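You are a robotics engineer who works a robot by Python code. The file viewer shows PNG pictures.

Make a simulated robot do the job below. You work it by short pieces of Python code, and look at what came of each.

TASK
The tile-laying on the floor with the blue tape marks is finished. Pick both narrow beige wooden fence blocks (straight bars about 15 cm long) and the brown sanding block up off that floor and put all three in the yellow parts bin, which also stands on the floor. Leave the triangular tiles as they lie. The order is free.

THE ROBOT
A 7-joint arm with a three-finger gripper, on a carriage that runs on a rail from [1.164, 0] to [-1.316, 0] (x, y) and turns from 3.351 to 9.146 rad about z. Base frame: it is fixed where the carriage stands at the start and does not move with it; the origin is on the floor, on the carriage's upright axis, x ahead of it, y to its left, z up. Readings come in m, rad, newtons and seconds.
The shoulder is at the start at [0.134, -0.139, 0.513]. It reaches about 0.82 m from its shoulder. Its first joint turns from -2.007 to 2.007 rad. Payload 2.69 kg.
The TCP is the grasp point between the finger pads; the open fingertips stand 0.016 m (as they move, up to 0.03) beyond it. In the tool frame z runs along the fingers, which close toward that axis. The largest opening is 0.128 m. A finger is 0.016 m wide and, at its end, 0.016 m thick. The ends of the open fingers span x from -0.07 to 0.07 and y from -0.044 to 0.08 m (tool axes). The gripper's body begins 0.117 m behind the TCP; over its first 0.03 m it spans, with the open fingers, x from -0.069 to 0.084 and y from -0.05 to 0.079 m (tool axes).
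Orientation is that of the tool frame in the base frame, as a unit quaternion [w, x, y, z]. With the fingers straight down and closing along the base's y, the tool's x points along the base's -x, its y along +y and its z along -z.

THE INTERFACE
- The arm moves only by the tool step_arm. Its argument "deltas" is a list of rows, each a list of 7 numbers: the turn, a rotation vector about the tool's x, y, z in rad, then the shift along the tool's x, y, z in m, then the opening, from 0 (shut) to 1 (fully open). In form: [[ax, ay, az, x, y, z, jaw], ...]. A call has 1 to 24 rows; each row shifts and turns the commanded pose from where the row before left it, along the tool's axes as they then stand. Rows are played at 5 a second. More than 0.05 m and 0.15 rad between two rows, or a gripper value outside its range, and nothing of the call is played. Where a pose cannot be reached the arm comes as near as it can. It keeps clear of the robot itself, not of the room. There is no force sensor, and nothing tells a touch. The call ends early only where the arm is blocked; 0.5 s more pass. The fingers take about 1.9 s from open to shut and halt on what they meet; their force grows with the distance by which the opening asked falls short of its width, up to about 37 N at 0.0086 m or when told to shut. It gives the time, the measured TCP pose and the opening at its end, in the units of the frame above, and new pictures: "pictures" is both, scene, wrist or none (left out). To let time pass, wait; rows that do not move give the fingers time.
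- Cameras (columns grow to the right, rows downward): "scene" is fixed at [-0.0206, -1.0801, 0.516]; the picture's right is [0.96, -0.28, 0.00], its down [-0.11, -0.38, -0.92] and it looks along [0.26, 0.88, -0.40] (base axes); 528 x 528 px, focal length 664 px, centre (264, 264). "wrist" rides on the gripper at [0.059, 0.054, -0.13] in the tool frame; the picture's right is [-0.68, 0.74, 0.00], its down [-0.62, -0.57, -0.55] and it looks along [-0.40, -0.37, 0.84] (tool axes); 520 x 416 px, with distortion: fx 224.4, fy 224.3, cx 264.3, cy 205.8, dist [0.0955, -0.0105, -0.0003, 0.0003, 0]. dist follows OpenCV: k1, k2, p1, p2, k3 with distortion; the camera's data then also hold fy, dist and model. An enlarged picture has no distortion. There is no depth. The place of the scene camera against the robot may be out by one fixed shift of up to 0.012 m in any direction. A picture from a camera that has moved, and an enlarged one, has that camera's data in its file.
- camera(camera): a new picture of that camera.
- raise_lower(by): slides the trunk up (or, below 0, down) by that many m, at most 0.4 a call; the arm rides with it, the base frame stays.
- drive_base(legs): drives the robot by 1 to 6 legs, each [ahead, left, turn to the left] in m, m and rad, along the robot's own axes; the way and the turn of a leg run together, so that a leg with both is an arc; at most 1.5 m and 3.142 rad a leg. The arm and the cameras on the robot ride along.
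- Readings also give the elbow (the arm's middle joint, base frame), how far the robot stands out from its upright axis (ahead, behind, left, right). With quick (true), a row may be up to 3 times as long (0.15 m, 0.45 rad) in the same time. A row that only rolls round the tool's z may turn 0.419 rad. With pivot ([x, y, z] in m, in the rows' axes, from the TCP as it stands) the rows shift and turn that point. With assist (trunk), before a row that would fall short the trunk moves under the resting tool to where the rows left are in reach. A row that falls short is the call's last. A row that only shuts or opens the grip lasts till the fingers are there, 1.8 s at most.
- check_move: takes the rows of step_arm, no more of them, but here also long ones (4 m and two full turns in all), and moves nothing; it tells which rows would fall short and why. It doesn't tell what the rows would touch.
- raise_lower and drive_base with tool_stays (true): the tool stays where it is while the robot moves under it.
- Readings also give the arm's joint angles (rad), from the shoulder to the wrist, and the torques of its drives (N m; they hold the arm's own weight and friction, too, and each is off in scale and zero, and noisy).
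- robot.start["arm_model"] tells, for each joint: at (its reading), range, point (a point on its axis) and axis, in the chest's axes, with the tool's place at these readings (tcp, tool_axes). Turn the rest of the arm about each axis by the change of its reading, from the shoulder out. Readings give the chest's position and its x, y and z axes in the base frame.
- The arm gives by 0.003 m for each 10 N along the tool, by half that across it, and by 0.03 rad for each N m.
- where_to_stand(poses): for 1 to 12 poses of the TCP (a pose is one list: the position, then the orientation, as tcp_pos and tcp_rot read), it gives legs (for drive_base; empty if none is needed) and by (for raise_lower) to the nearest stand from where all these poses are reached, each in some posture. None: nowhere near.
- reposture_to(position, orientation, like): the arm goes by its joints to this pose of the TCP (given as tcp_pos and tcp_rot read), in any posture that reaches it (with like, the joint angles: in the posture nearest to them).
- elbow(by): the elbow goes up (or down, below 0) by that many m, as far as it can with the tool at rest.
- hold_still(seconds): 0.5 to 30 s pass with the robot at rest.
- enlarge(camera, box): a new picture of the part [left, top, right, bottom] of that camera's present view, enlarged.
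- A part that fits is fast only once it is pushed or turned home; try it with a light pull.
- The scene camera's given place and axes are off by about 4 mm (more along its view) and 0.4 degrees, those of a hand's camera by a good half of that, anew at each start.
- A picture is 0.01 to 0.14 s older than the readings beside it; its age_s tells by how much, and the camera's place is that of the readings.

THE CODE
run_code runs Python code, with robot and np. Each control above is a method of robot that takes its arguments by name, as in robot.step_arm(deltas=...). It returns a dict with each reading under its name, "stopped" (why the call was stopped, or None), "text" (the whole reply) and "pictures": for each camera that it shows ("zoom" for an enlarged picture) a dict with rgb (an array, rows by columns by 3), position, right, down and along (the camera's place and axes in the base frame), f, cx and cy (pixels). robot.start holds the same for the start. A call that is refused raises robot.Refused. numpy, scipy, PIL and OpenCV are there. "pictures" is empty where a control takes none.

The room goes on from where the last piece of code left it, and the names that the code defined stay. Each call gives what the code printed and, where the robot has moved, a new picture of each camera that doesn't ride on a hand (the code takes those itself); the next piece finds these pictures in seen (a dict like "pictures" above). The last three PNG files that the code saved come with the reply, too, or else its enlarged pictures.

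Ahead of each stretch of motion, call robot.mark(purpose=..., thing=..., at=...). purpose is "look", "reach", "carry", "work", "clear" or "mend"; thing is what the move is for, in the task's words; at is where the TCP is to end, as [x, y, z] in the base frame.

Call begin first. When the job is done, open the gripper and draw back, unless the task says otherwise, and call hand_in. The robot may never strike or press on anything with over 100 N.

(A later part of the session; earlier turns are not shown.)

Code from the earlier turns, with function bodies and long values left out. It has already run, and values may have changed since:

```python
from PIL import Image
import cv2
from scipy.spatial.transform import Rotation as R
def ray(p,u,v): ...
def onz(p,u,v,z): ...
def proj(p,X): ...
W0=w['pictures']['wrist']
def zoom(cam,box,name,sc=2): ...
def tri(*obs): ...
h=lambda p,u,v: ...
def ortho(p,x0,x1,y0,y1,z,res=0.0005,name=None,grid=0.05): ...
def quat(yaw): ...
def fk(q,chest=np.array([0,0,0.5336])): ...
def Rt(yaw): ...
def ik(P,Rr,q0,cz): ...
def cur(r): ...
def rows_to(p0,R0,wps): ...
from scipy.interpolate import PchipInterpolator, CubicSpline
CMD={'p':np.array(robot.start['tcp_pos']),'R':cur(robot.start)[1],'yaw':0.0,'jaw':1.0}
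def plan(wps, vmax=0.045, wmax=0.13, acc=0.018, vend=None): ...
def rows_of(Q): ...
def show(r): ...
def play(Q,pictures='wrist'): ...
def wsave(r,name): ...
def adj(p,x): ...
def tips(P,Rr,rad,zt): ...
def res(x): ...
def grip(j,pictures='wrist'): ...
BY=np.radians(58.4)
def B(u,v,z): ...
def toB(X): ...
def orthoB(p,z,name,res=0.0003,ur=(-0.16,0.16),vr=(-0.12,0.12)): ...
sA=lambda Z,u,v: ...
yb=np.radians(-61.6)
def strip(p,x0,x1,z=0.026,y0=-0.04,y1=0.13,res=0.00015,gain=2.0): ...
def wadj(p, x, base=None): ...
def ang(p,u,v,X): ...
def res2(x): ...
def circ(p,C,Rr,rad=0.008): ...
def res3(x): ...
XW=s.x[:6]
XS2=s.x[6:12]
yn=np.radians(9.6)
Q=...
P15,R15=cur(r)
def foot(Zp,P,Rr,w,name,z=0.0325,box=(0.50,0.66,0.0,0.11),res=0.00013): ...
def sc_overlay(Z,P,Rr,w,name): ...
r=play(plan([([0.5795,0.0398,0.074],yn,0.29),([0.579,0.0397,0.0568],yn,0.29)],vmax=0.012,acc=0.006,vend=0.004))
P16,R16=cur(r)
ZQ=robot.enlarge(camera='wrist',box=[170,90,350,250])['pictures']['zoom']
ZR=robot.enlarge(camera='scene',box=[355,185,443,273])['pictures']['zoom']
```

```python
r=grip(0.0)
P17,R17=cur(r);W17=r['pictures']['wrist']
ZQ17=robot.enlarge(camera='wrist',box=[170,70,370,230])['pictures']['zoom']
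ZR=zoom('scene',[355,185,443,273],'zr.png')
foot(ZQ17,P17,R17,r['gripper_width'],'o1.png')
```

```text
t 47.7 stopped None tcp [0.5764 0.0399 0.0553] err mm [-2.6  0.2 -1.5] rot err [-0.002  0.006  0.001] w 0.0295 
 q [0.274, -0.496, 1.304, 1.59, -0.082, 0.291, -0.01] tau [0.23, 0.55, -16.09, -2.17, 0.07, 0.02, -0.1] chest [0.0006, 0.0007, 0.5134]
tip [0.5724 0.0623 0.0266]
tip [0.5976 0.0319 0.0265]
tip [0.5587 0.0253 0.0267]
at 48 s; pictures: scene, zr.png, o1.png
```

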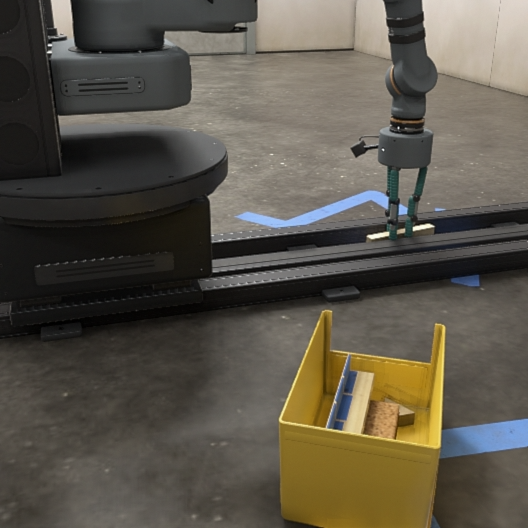

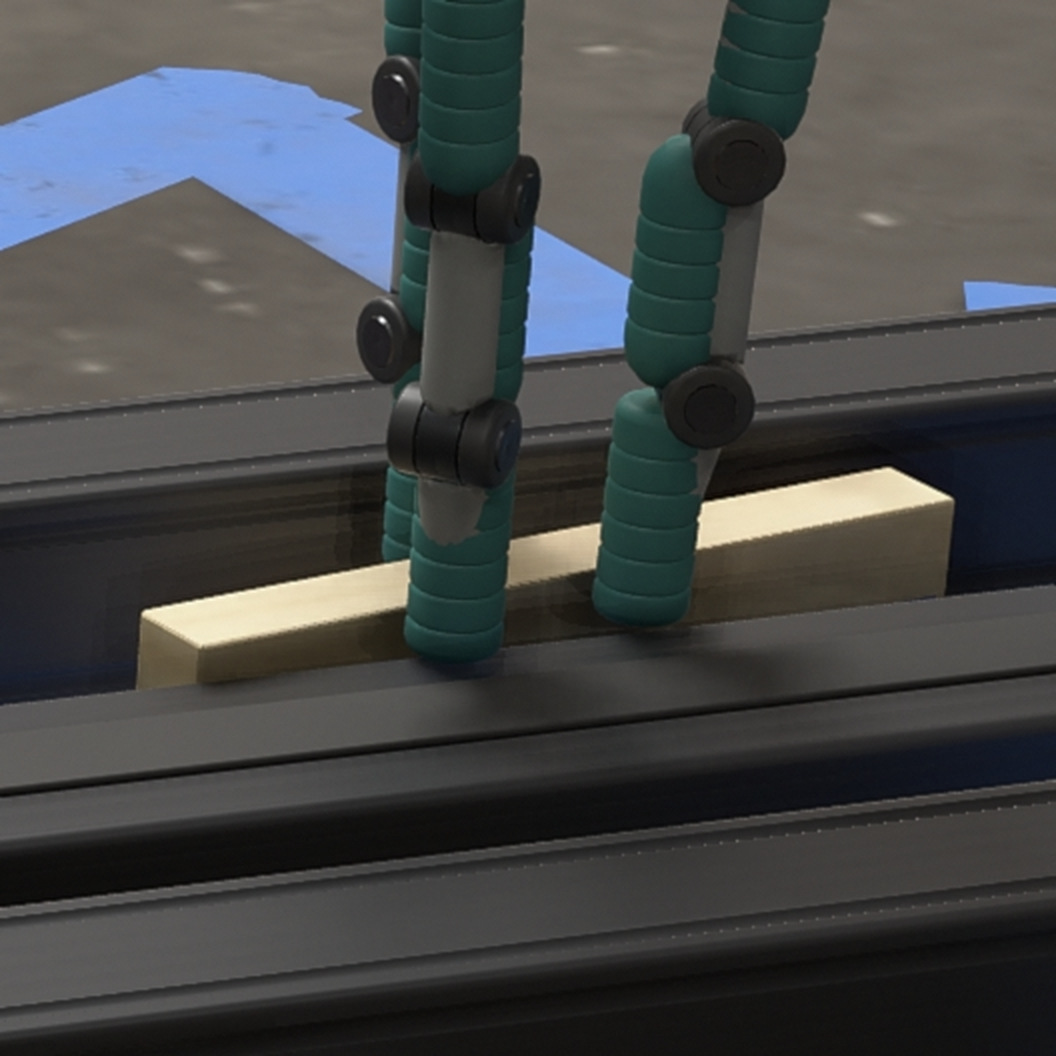

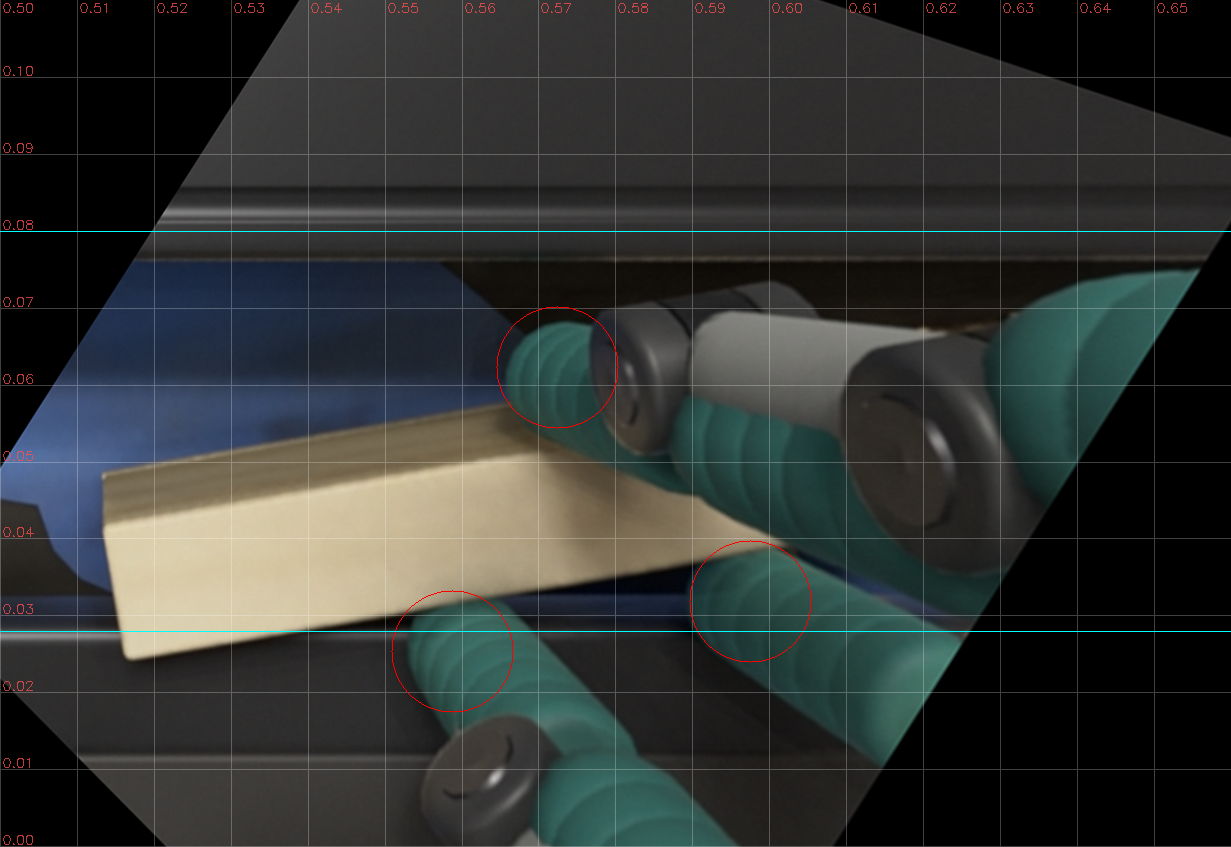

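```python
def playP(W,pictures='wrist',check=True):
    rows=rows_to(CMD['p'],CMD['R'],W)
    if check:
        c=robot.check_move(deltas=rows)['text'];print(len(rows),c)
        assert 'every row' in c
    r=robot.step_arm(deltas=rows,pictures=pictures)
    CMD.update(p=np.array(W[-1][0]),R=W[-1][1],jaw=W[-1][2]);show(r)
    if r['stopped'] or 'short' in r['text']: print(r['text'])
    return r
E=np.array([0,-0.027,0.0553])
W=[];pa=CMD['p'].copy();pb=np.array([0.579,0.0438,0.0608]);y0=np.radians(-0.1)
for t in (0.2,0.55,0.85,1.0):
    W.append((pa+(pb-pa)*np.array([t,min(1,t*1.3),min(1,t*1.6)]),Rt(yn+(y0-yn)*t),0))
E0=pb+Rt(y0).apply(E)
for d in (2.5,6.5,11,15.5,20,23.5,25):
    ph=np.radians(d);Rr=R.from_euler('x',ph)*Rt(y0)
    Ew=E0+[0,0.0577-(0.0577*np.cos(ph)-0.027*np.sin(ph)),0]
    W.append((Ew-Rr.apply(E),Rr,0))
print(E0,Ew,W[-1][0])
robot.mark(purpose='carry',thing='fence block between the rail beams',at=list(B(0,0.018,0.108)))
r=playP(W)
P18,R18=cur(r);W18=wsave(r,'w18.png')
print('lip edge',P18+R18.apply(E))
ZQ18=zoom('wrist',[170,70,370,230],'zq.png')
ZR=zoom('scene',[355,185,443,273],'zr.png')
```

```text
[0.579  0.0168 0.0055] [0.579  0.0336 0.0055] [0.579  0.0347 0.067 ]
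11 every row is in reach
t 50.3 stopped None tcp [0.5774 0.0349 0.0666] err mm [-1.6  0.2 -0.4] rot err [0.001 0.003 0.002] w 0.029 
 q [0.764, -0.826, 1.405, 1.367, 0.782, 0.635, -0.962] tau [0.55, 0.4, -17.39, -3.07, 0.41, 0.7, -0.1] chest [0.0007, 0.0007, 0.5134]
lip edge [0.5772 0.0339 0.0051]
at 50 s; pictures: scene, w18.png, zq.png, zr.png
```

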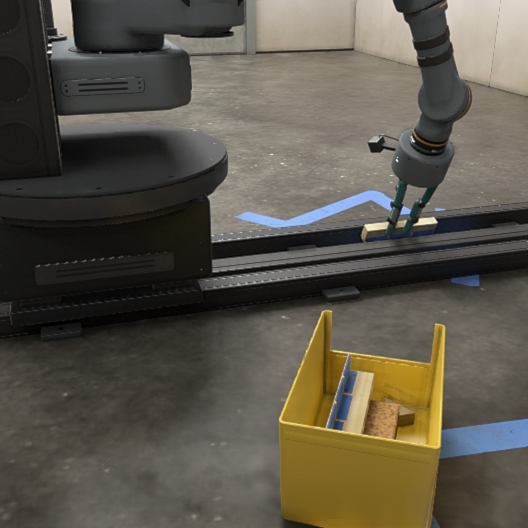

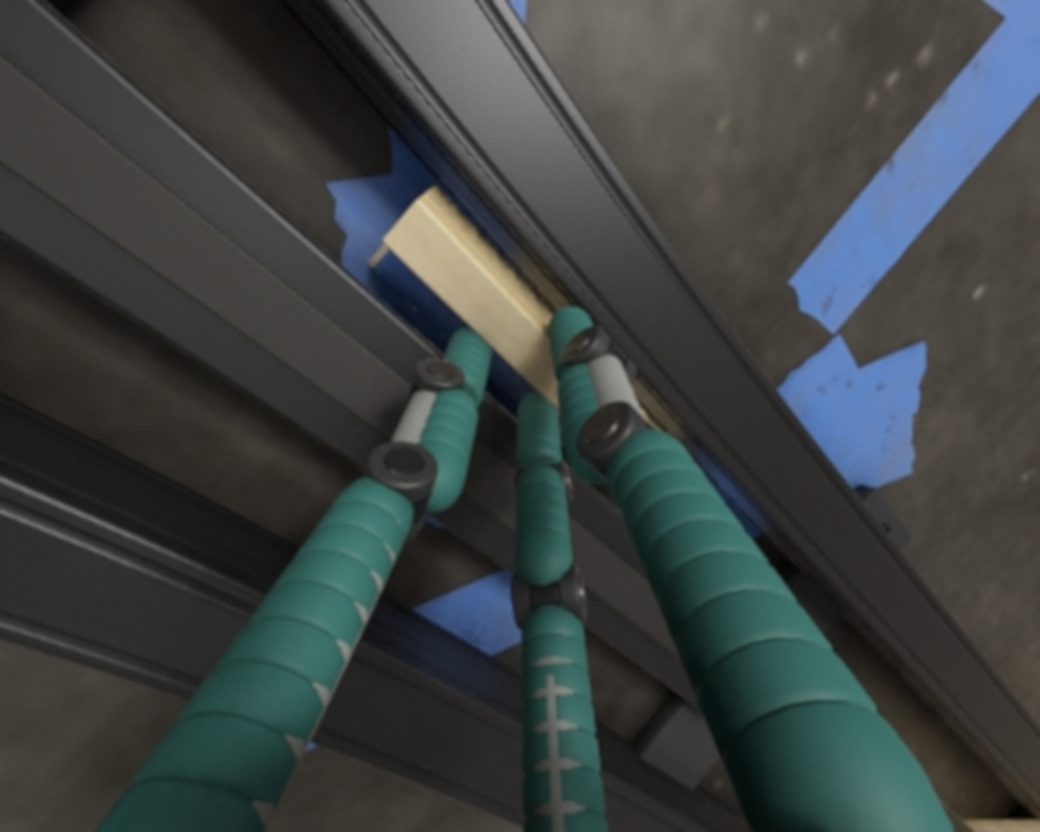

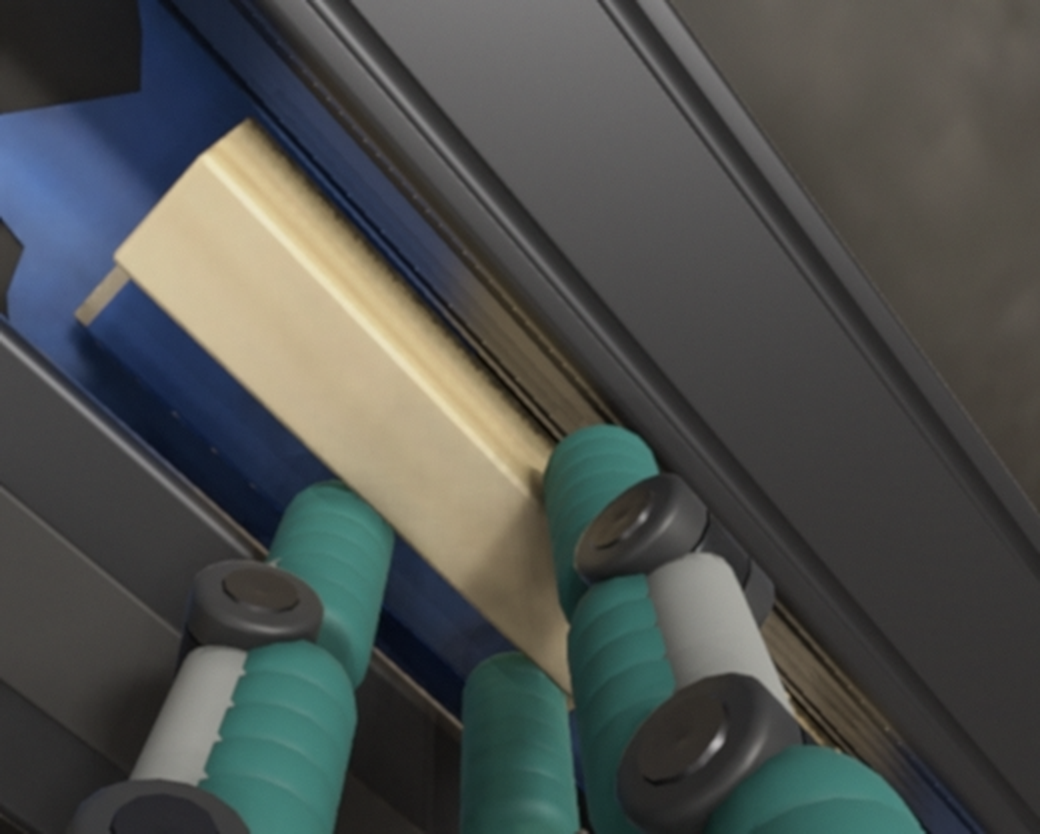

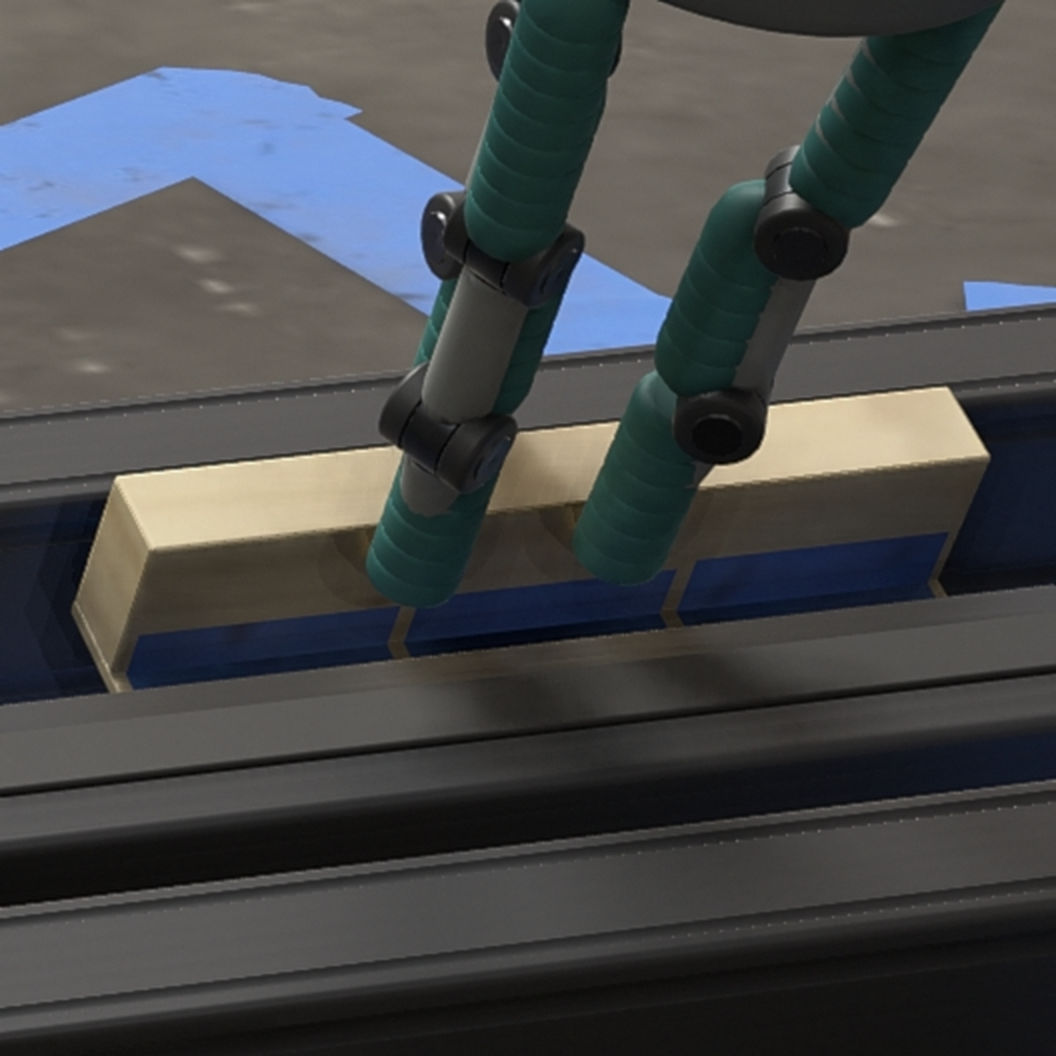

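```python
def mask(Z):
    a=Z['rgb'].astype(int);return (a[...,0]>120)&(a[...,0]-a[...,2]>25)
def corner(Z):
    m=mask(Z)[40:200,40:200];ys,xs=np.nonzero(m);i=np.argmin(xs+0.2*ys*0);j=np.argmin(ys)
    return (xs[i]+40,ys[i]+40),(xs[j]+40,ys[j]+40)
p=CMD['p'].copy()
key=np.array([[*p,-0.1,25],[0.579,0.0345,0.095,-0.1,25],[0.578,0.028,0.125,0,21],[0.565,-0.04,0.14,6,7],[0.53,-0.17,0.14,20,0]])
s_=np.r_[0,np.cumsum(np.linalg.norm(np.diff(key[:,:3],axis=0),axis=1))];f=PchipInterpolator(s_,key)
steps=np.array([0.004,0.009,0.013,0.016,0.019,0.022,0.026,0.03,0.033,0.033,0.03,0.022,0.013,0.005]);ss=np.cumsum(steps)/steps.sum()*s_[-1]
W=[(k[:3],R.from_euler('x',np.radians(k[4]))*Rt(np.radians(k[3])),0) for k in f(ss)]
r=playP(W);CMD['yaw']=np.radians(20)
ZQ19=robot.enlarge(camera='wrist',box=[170,70,370,230])['pictures']['zoom']
Image.fromarray(np.hstack([ZQ17['rgb'],ZQ18['rgb'],ZQ19['rgb']])).save('cmp.png')
ZR=zoom('scene',[370,175,480,285],'zr.png')
```

```text
14 every row is in reach
t 53.5 stopped None tcp [ 0.5303 -0.1691  0.1382] err mm [ 0.3  0.9 -1.8] rot err [-0.002 -0.     0.001] w 0.029 
 q [0.77, -0.602, 1.018, 1.84, -0.084, 0.328, -0.599] tau [-0.3, 0.33, -15.8, -2.12, -0.08, -0.06, -0.05] chest [0.0006, 0.0007, 0.5134]
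at 54 s; pictures: scene, cmp.png, zr.png
```

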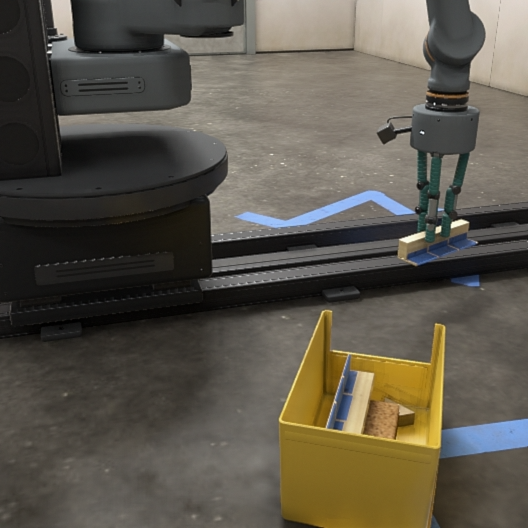

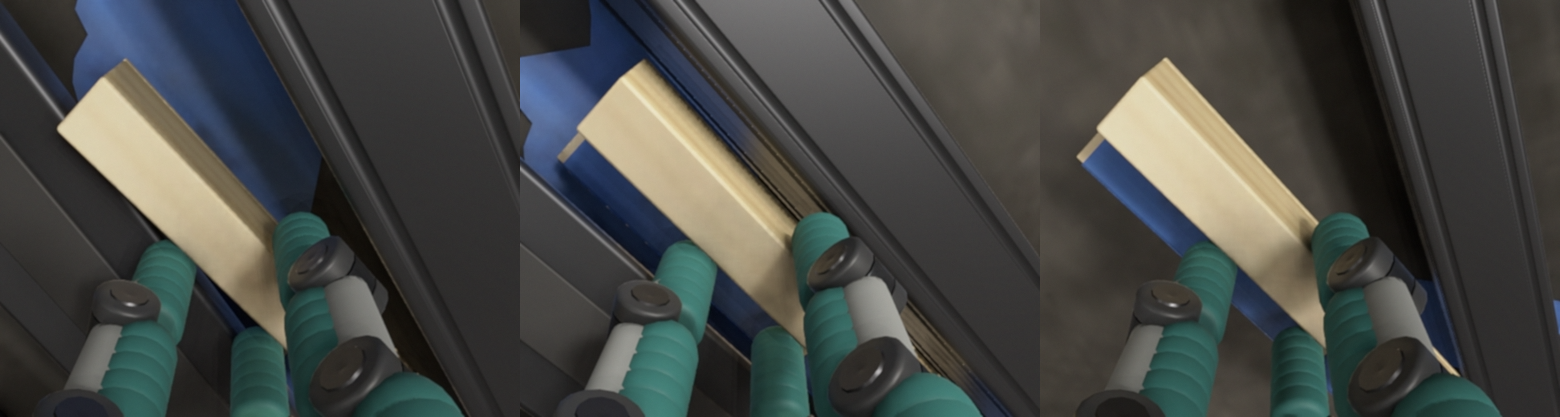

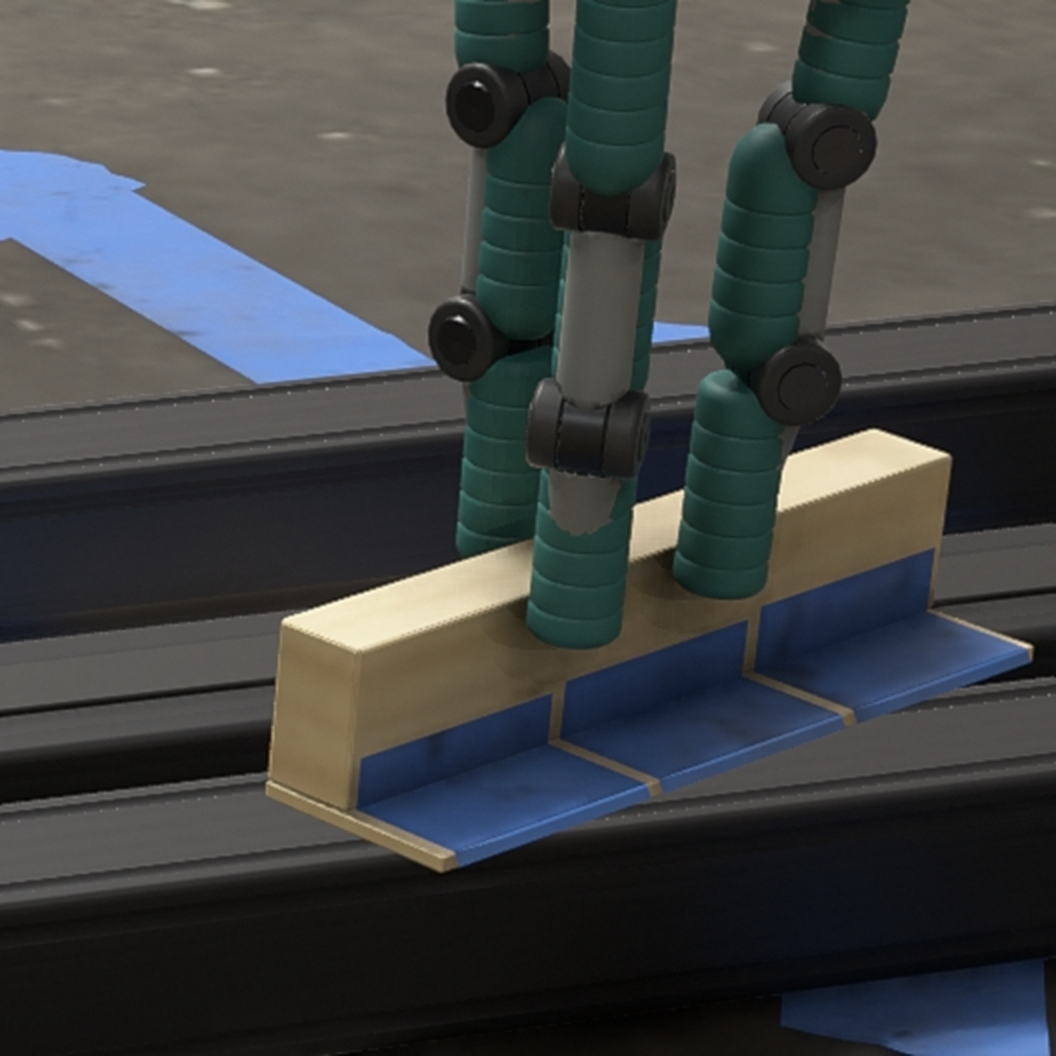

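```python
Q=plan([(B(0.26,0.035,0.175),np.radians(42),0),(B(0.14,0.02,0.195),np.radians(55),0),(B(0.03,0.018,0.195),BY,0),(B(-0.015,0.018,0.17),BY,0)],vmax=0.038,acc=0.012)
print(len(Q),robot.check_move(deltas=rows_of(Q))['text'])
r=play(Q)
W20=wsave(r,'w20.png');p,Rr=cur(r);print(toB(p))
orthoB(wadj(W20,XW),0.0705,'o1.png');orthoB(wadj(W20,XW),p[2]-0.0228,'o2.png')
```

```text
16 every row is in reach
t 57.2 stopped None tcp [ 0.2589 -0.5524  0.1696] err mm [-2.  -0.3 -0.4] rot err [-0.002  0.003  0.   ] w 0.029 
 q [1.415, -0.262, 1.07, 1.452, -0.192, 0.717, -2.351] tau [-0.14, 0.39, -17.79, -3.65, -0.12, -0.08, -0.03] chest [0.0006, 0.0007, 0.5134]
[-0.0163  0.0165  0.1696]
at 57 s; pictures: scene, w20.png, o1.png, o2.png
```

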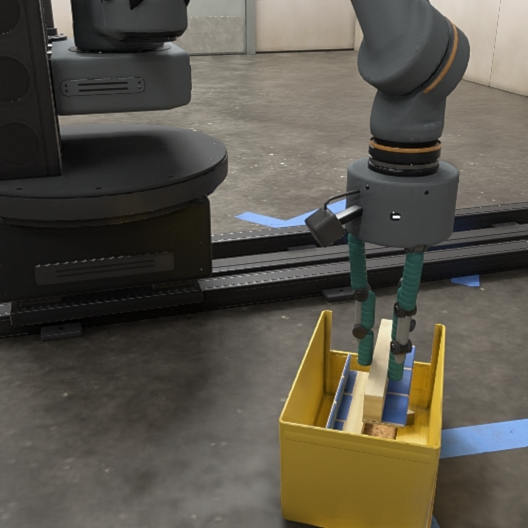

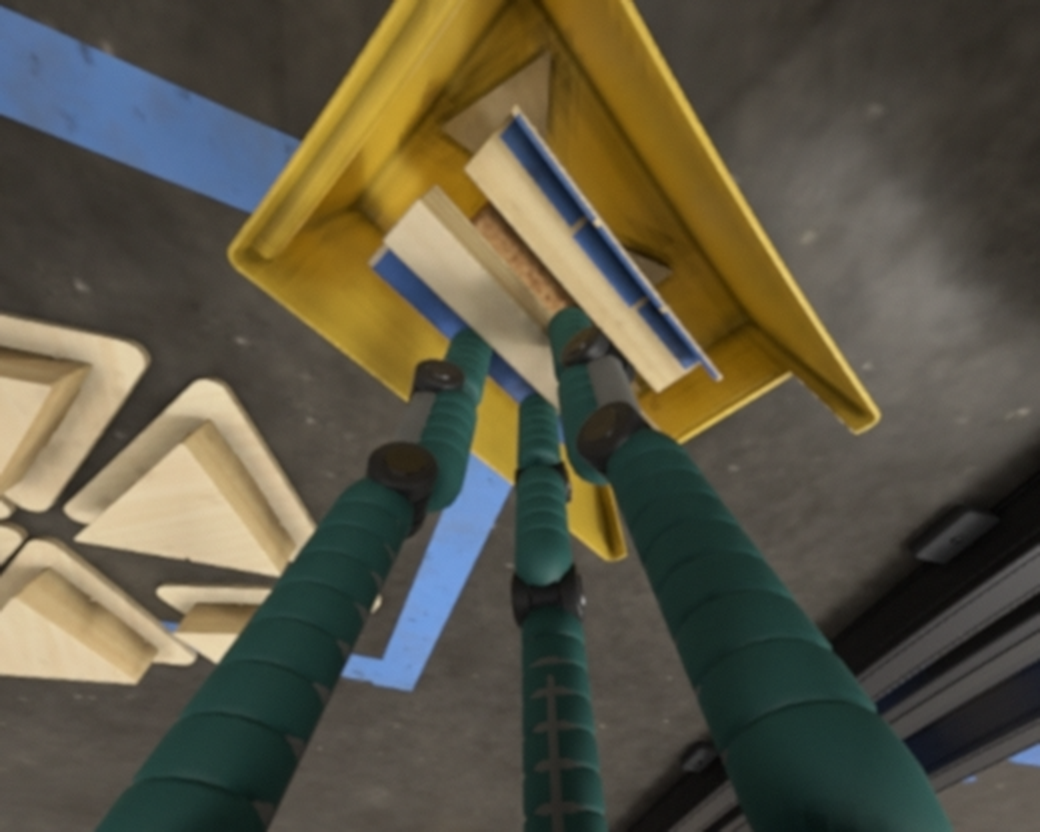

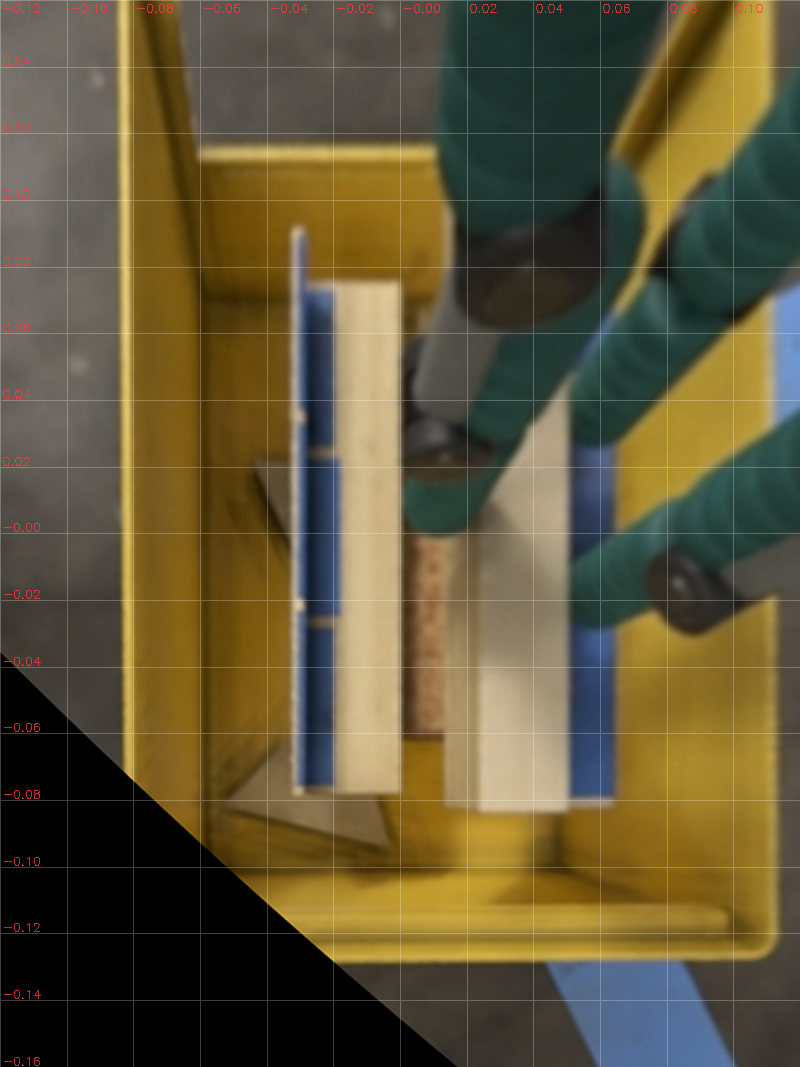

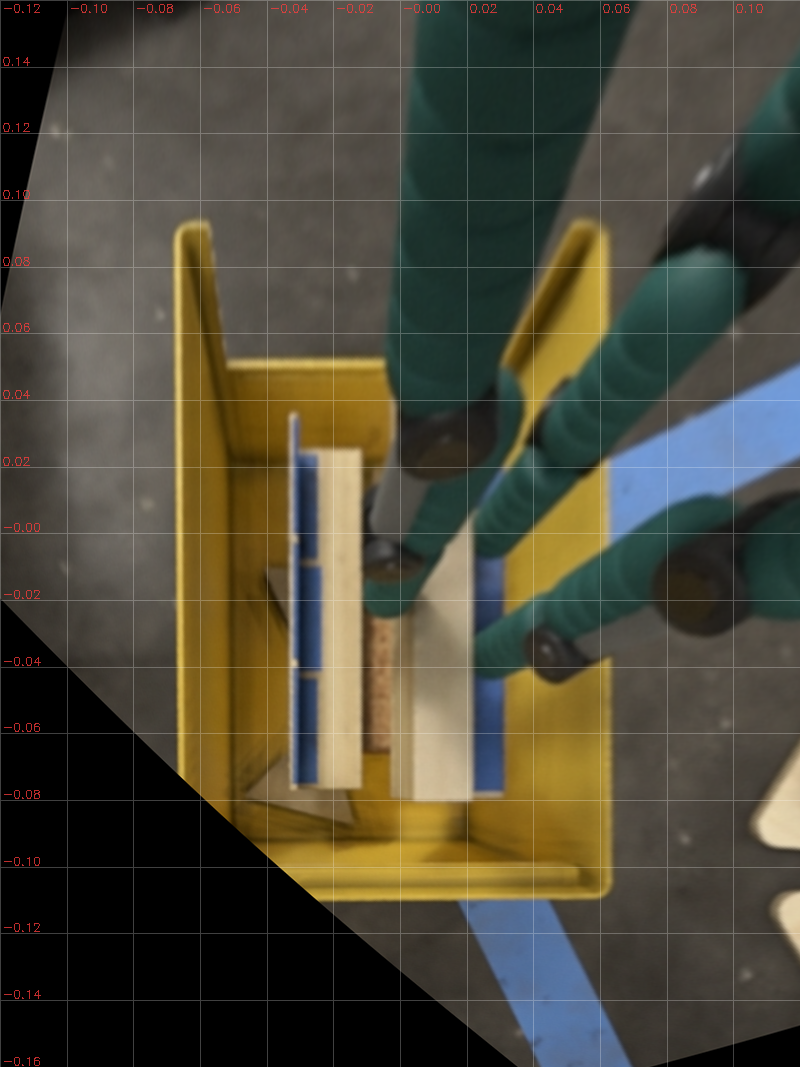

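```python
r=play(plan([(B(-0.015,0.0183,0.1087),BY,0)],vmax=0.03,vend=0.006))
print(toB(cur(r)[0]))
if not r['stopped']:
    robot.mark(purpose='clear',thing='fence block between the rail beams',at=list(B(0.0,0.017,0.26)))
    r=grip(0.35)
W21=wsave(r,'w21.png')
ZO=zoom('scene',[270,290,470,490],'zo.png')
```

```text
t 58.9 stopped None tcp [ 0.2605 -0.5524  0.1092] err mm [-0.6 -0.1  0.5] rot err [-0.002  0.003  0.   ] w 0.029 
 q [1.398, -0.241, 1.243, 1.36, -0.166, 0.621, -2.328] tau [0.4, 0.45, -17.76, -3.37, 0.06, -0.06, -0.11] chest [0.0006, 0.0007, 0.5134]
[-0.0154  0.0178  0.1092]
t 59.7 stopped None tcp [ 0.2604 -0.5524  0.1092] err mm [-0.7 -0.1  0.5] rot err [-0.002  0.003  0.   ] w 0.0445 
 q [1.398, -0.241, 1.243, 1.36, -0.166, 0.621, -2.328] tau [-0.04, 0.55, -17.67, -3.57, -0.03, 0.03, -0.05] chest [0.0006, 0.0007, 0.5134]
at 60 s; pictures: scene, w21.png, zo.png
```

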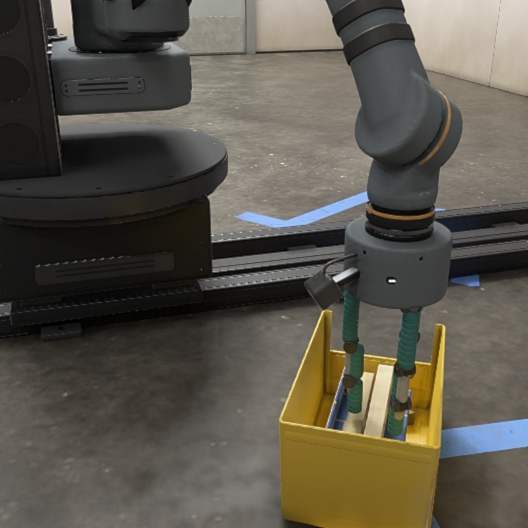

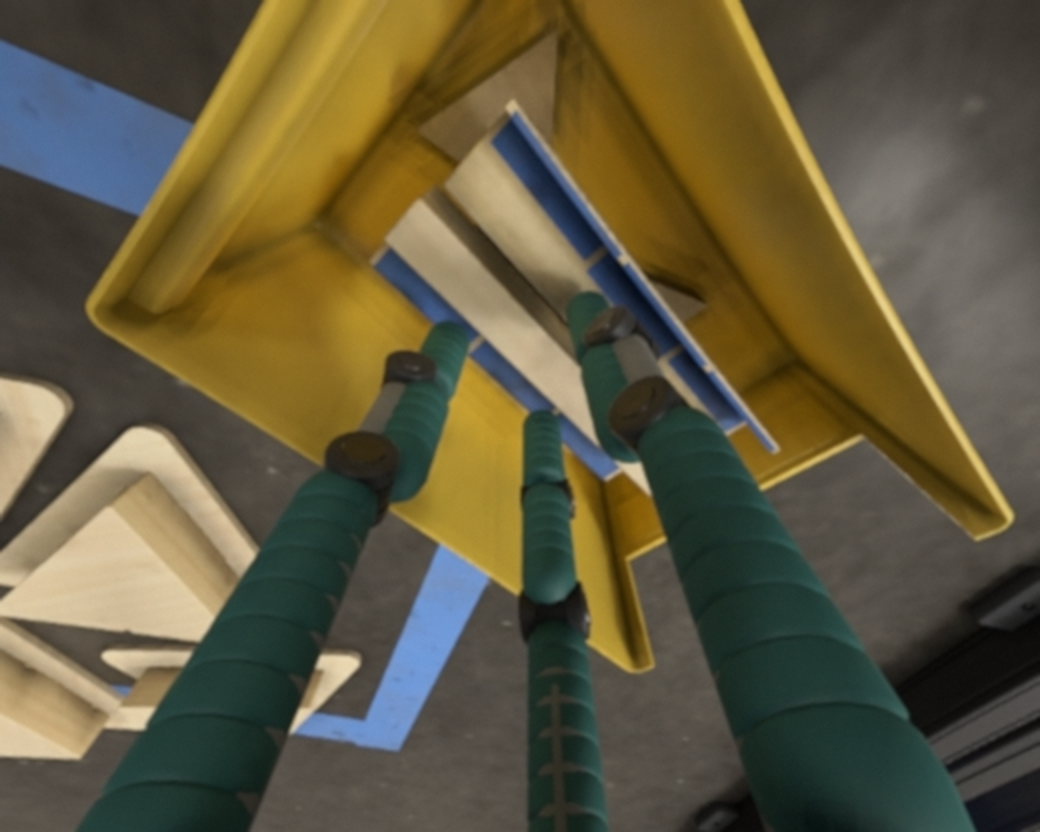

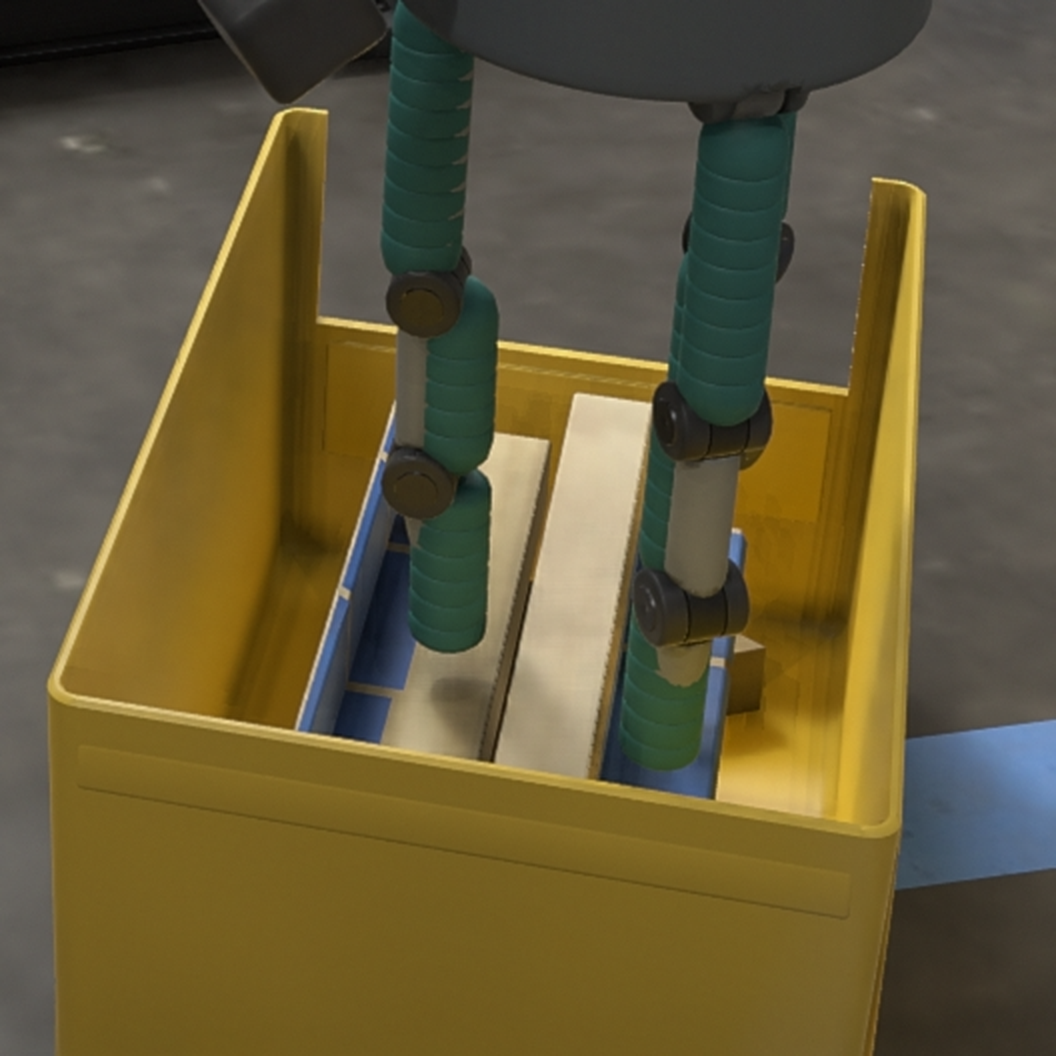

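```python
robot.mark(purpose='clear',thing='yellow parts bin',at=list(B(0.0,0.018,0.31)))
r=play(plan([(B(-0.015,0.0183,0.175),BY,0.36),(B(0.0,0.018,0.31),BY,1.0)],vmax=0.035))
W22=wsave(r,'w22.png')
ZO=zoom('scene',[270,290,470,490],'zo.png')
a=ortho(wadj(W0,XW),0.1,0.8,-0.95,-0.35,0.02,res=0.001,grid=0.1);b=ortho(wadj(W22,XW),0.1,0.8,-0.95,-0.35,0.02,res=0.001,grid=0.1)
Image.fromarray(np.hstack([a,b])).save('cmp.png')
```

```text
t 61.8 stopped None tcp [ 0.2688 -0.5387  0.3107] err mm [0.1 0.6 0.7] rot err [-0.001  0.002  0.   ] w 0.1275 
 q [1.382, -0.25, 0.74, 1.499, -0.286, 1.052, -2.433] tau [-0.25, 1.0, -15.54, -4.83, -0.15, 0.09, -0.12] chest [0.0004, 0.0002, 0.5186]
at 62 s; pictures: scene, w22.png, zo.png, cmp.png
```

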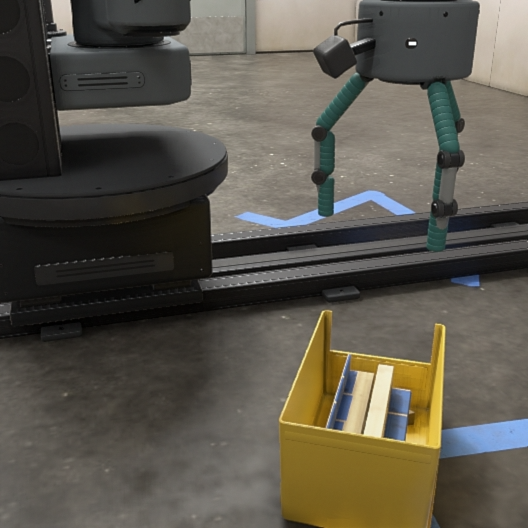

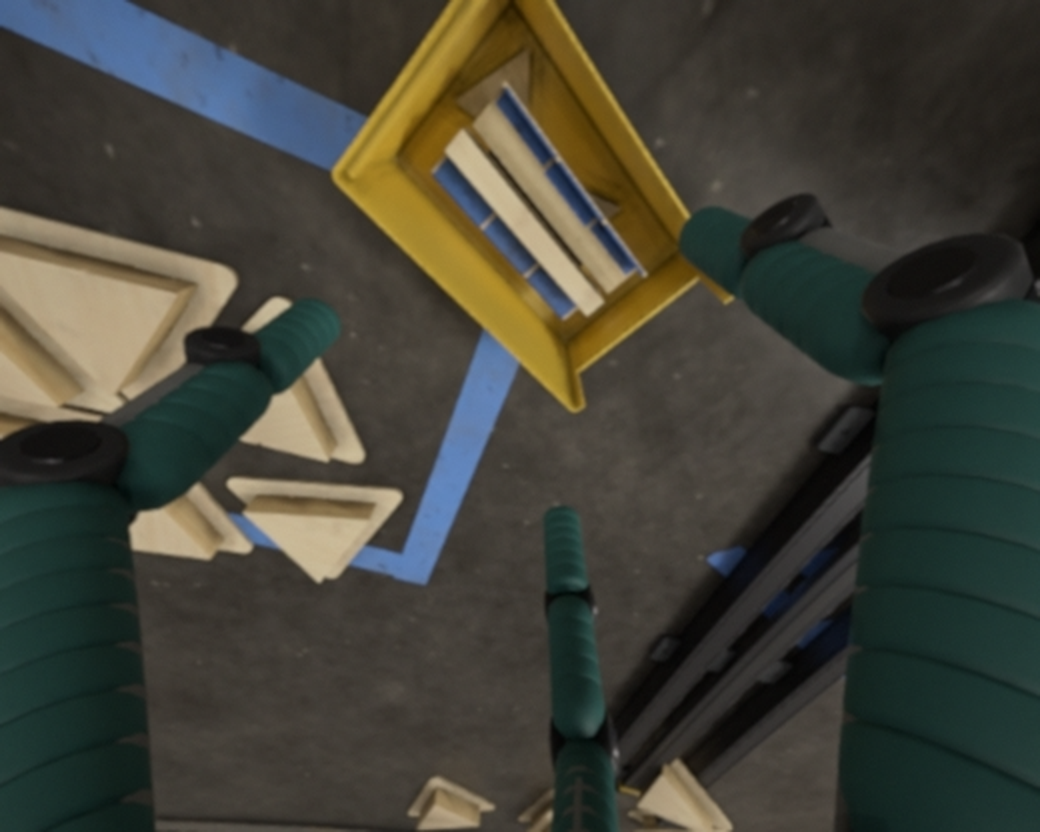

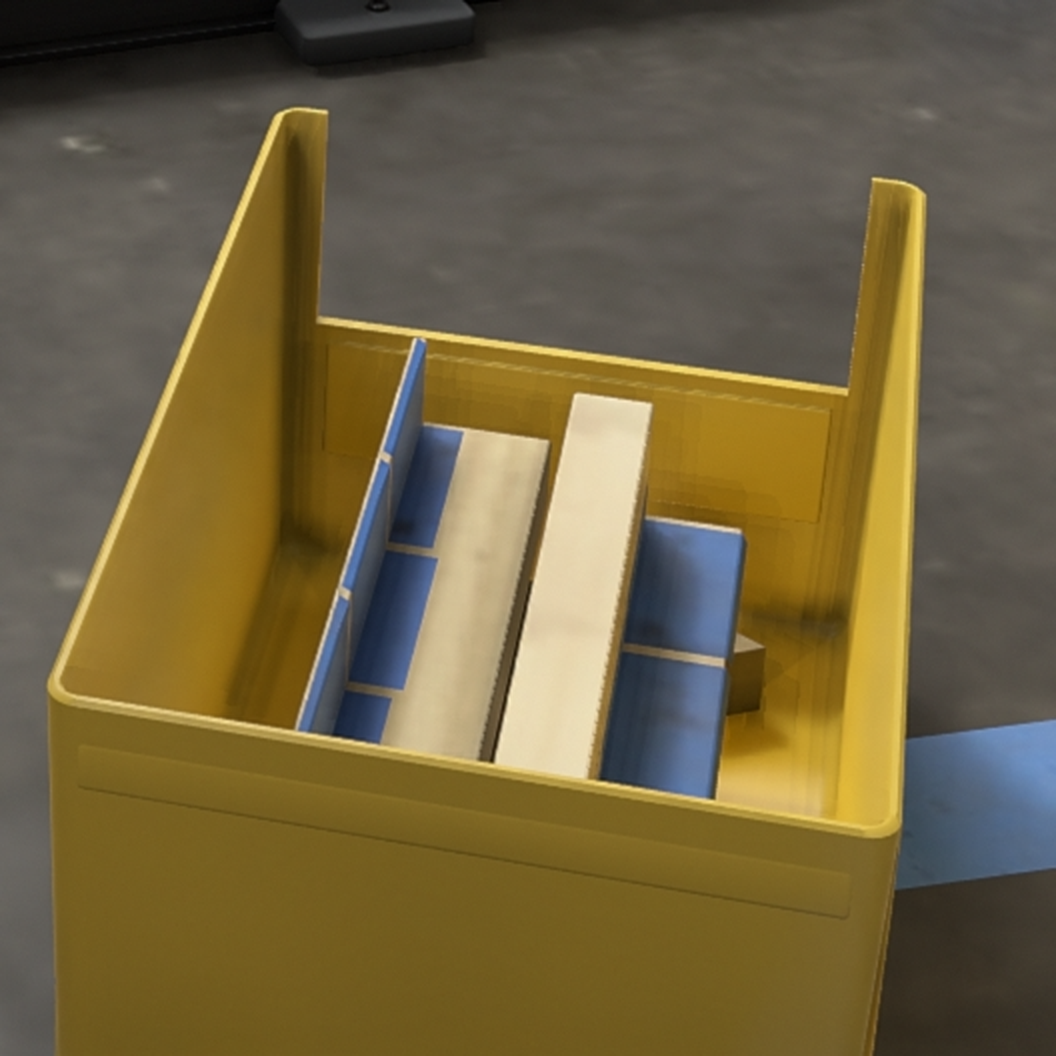

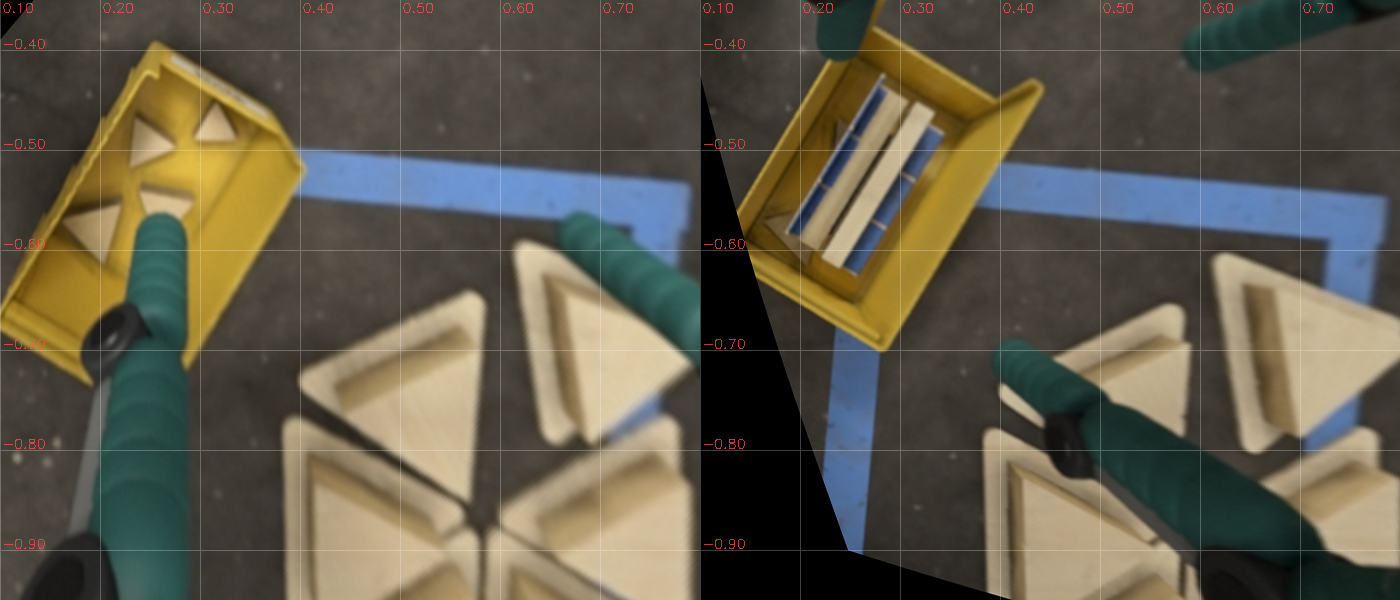

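Request:
hand_in()

```text
Handed in.
```

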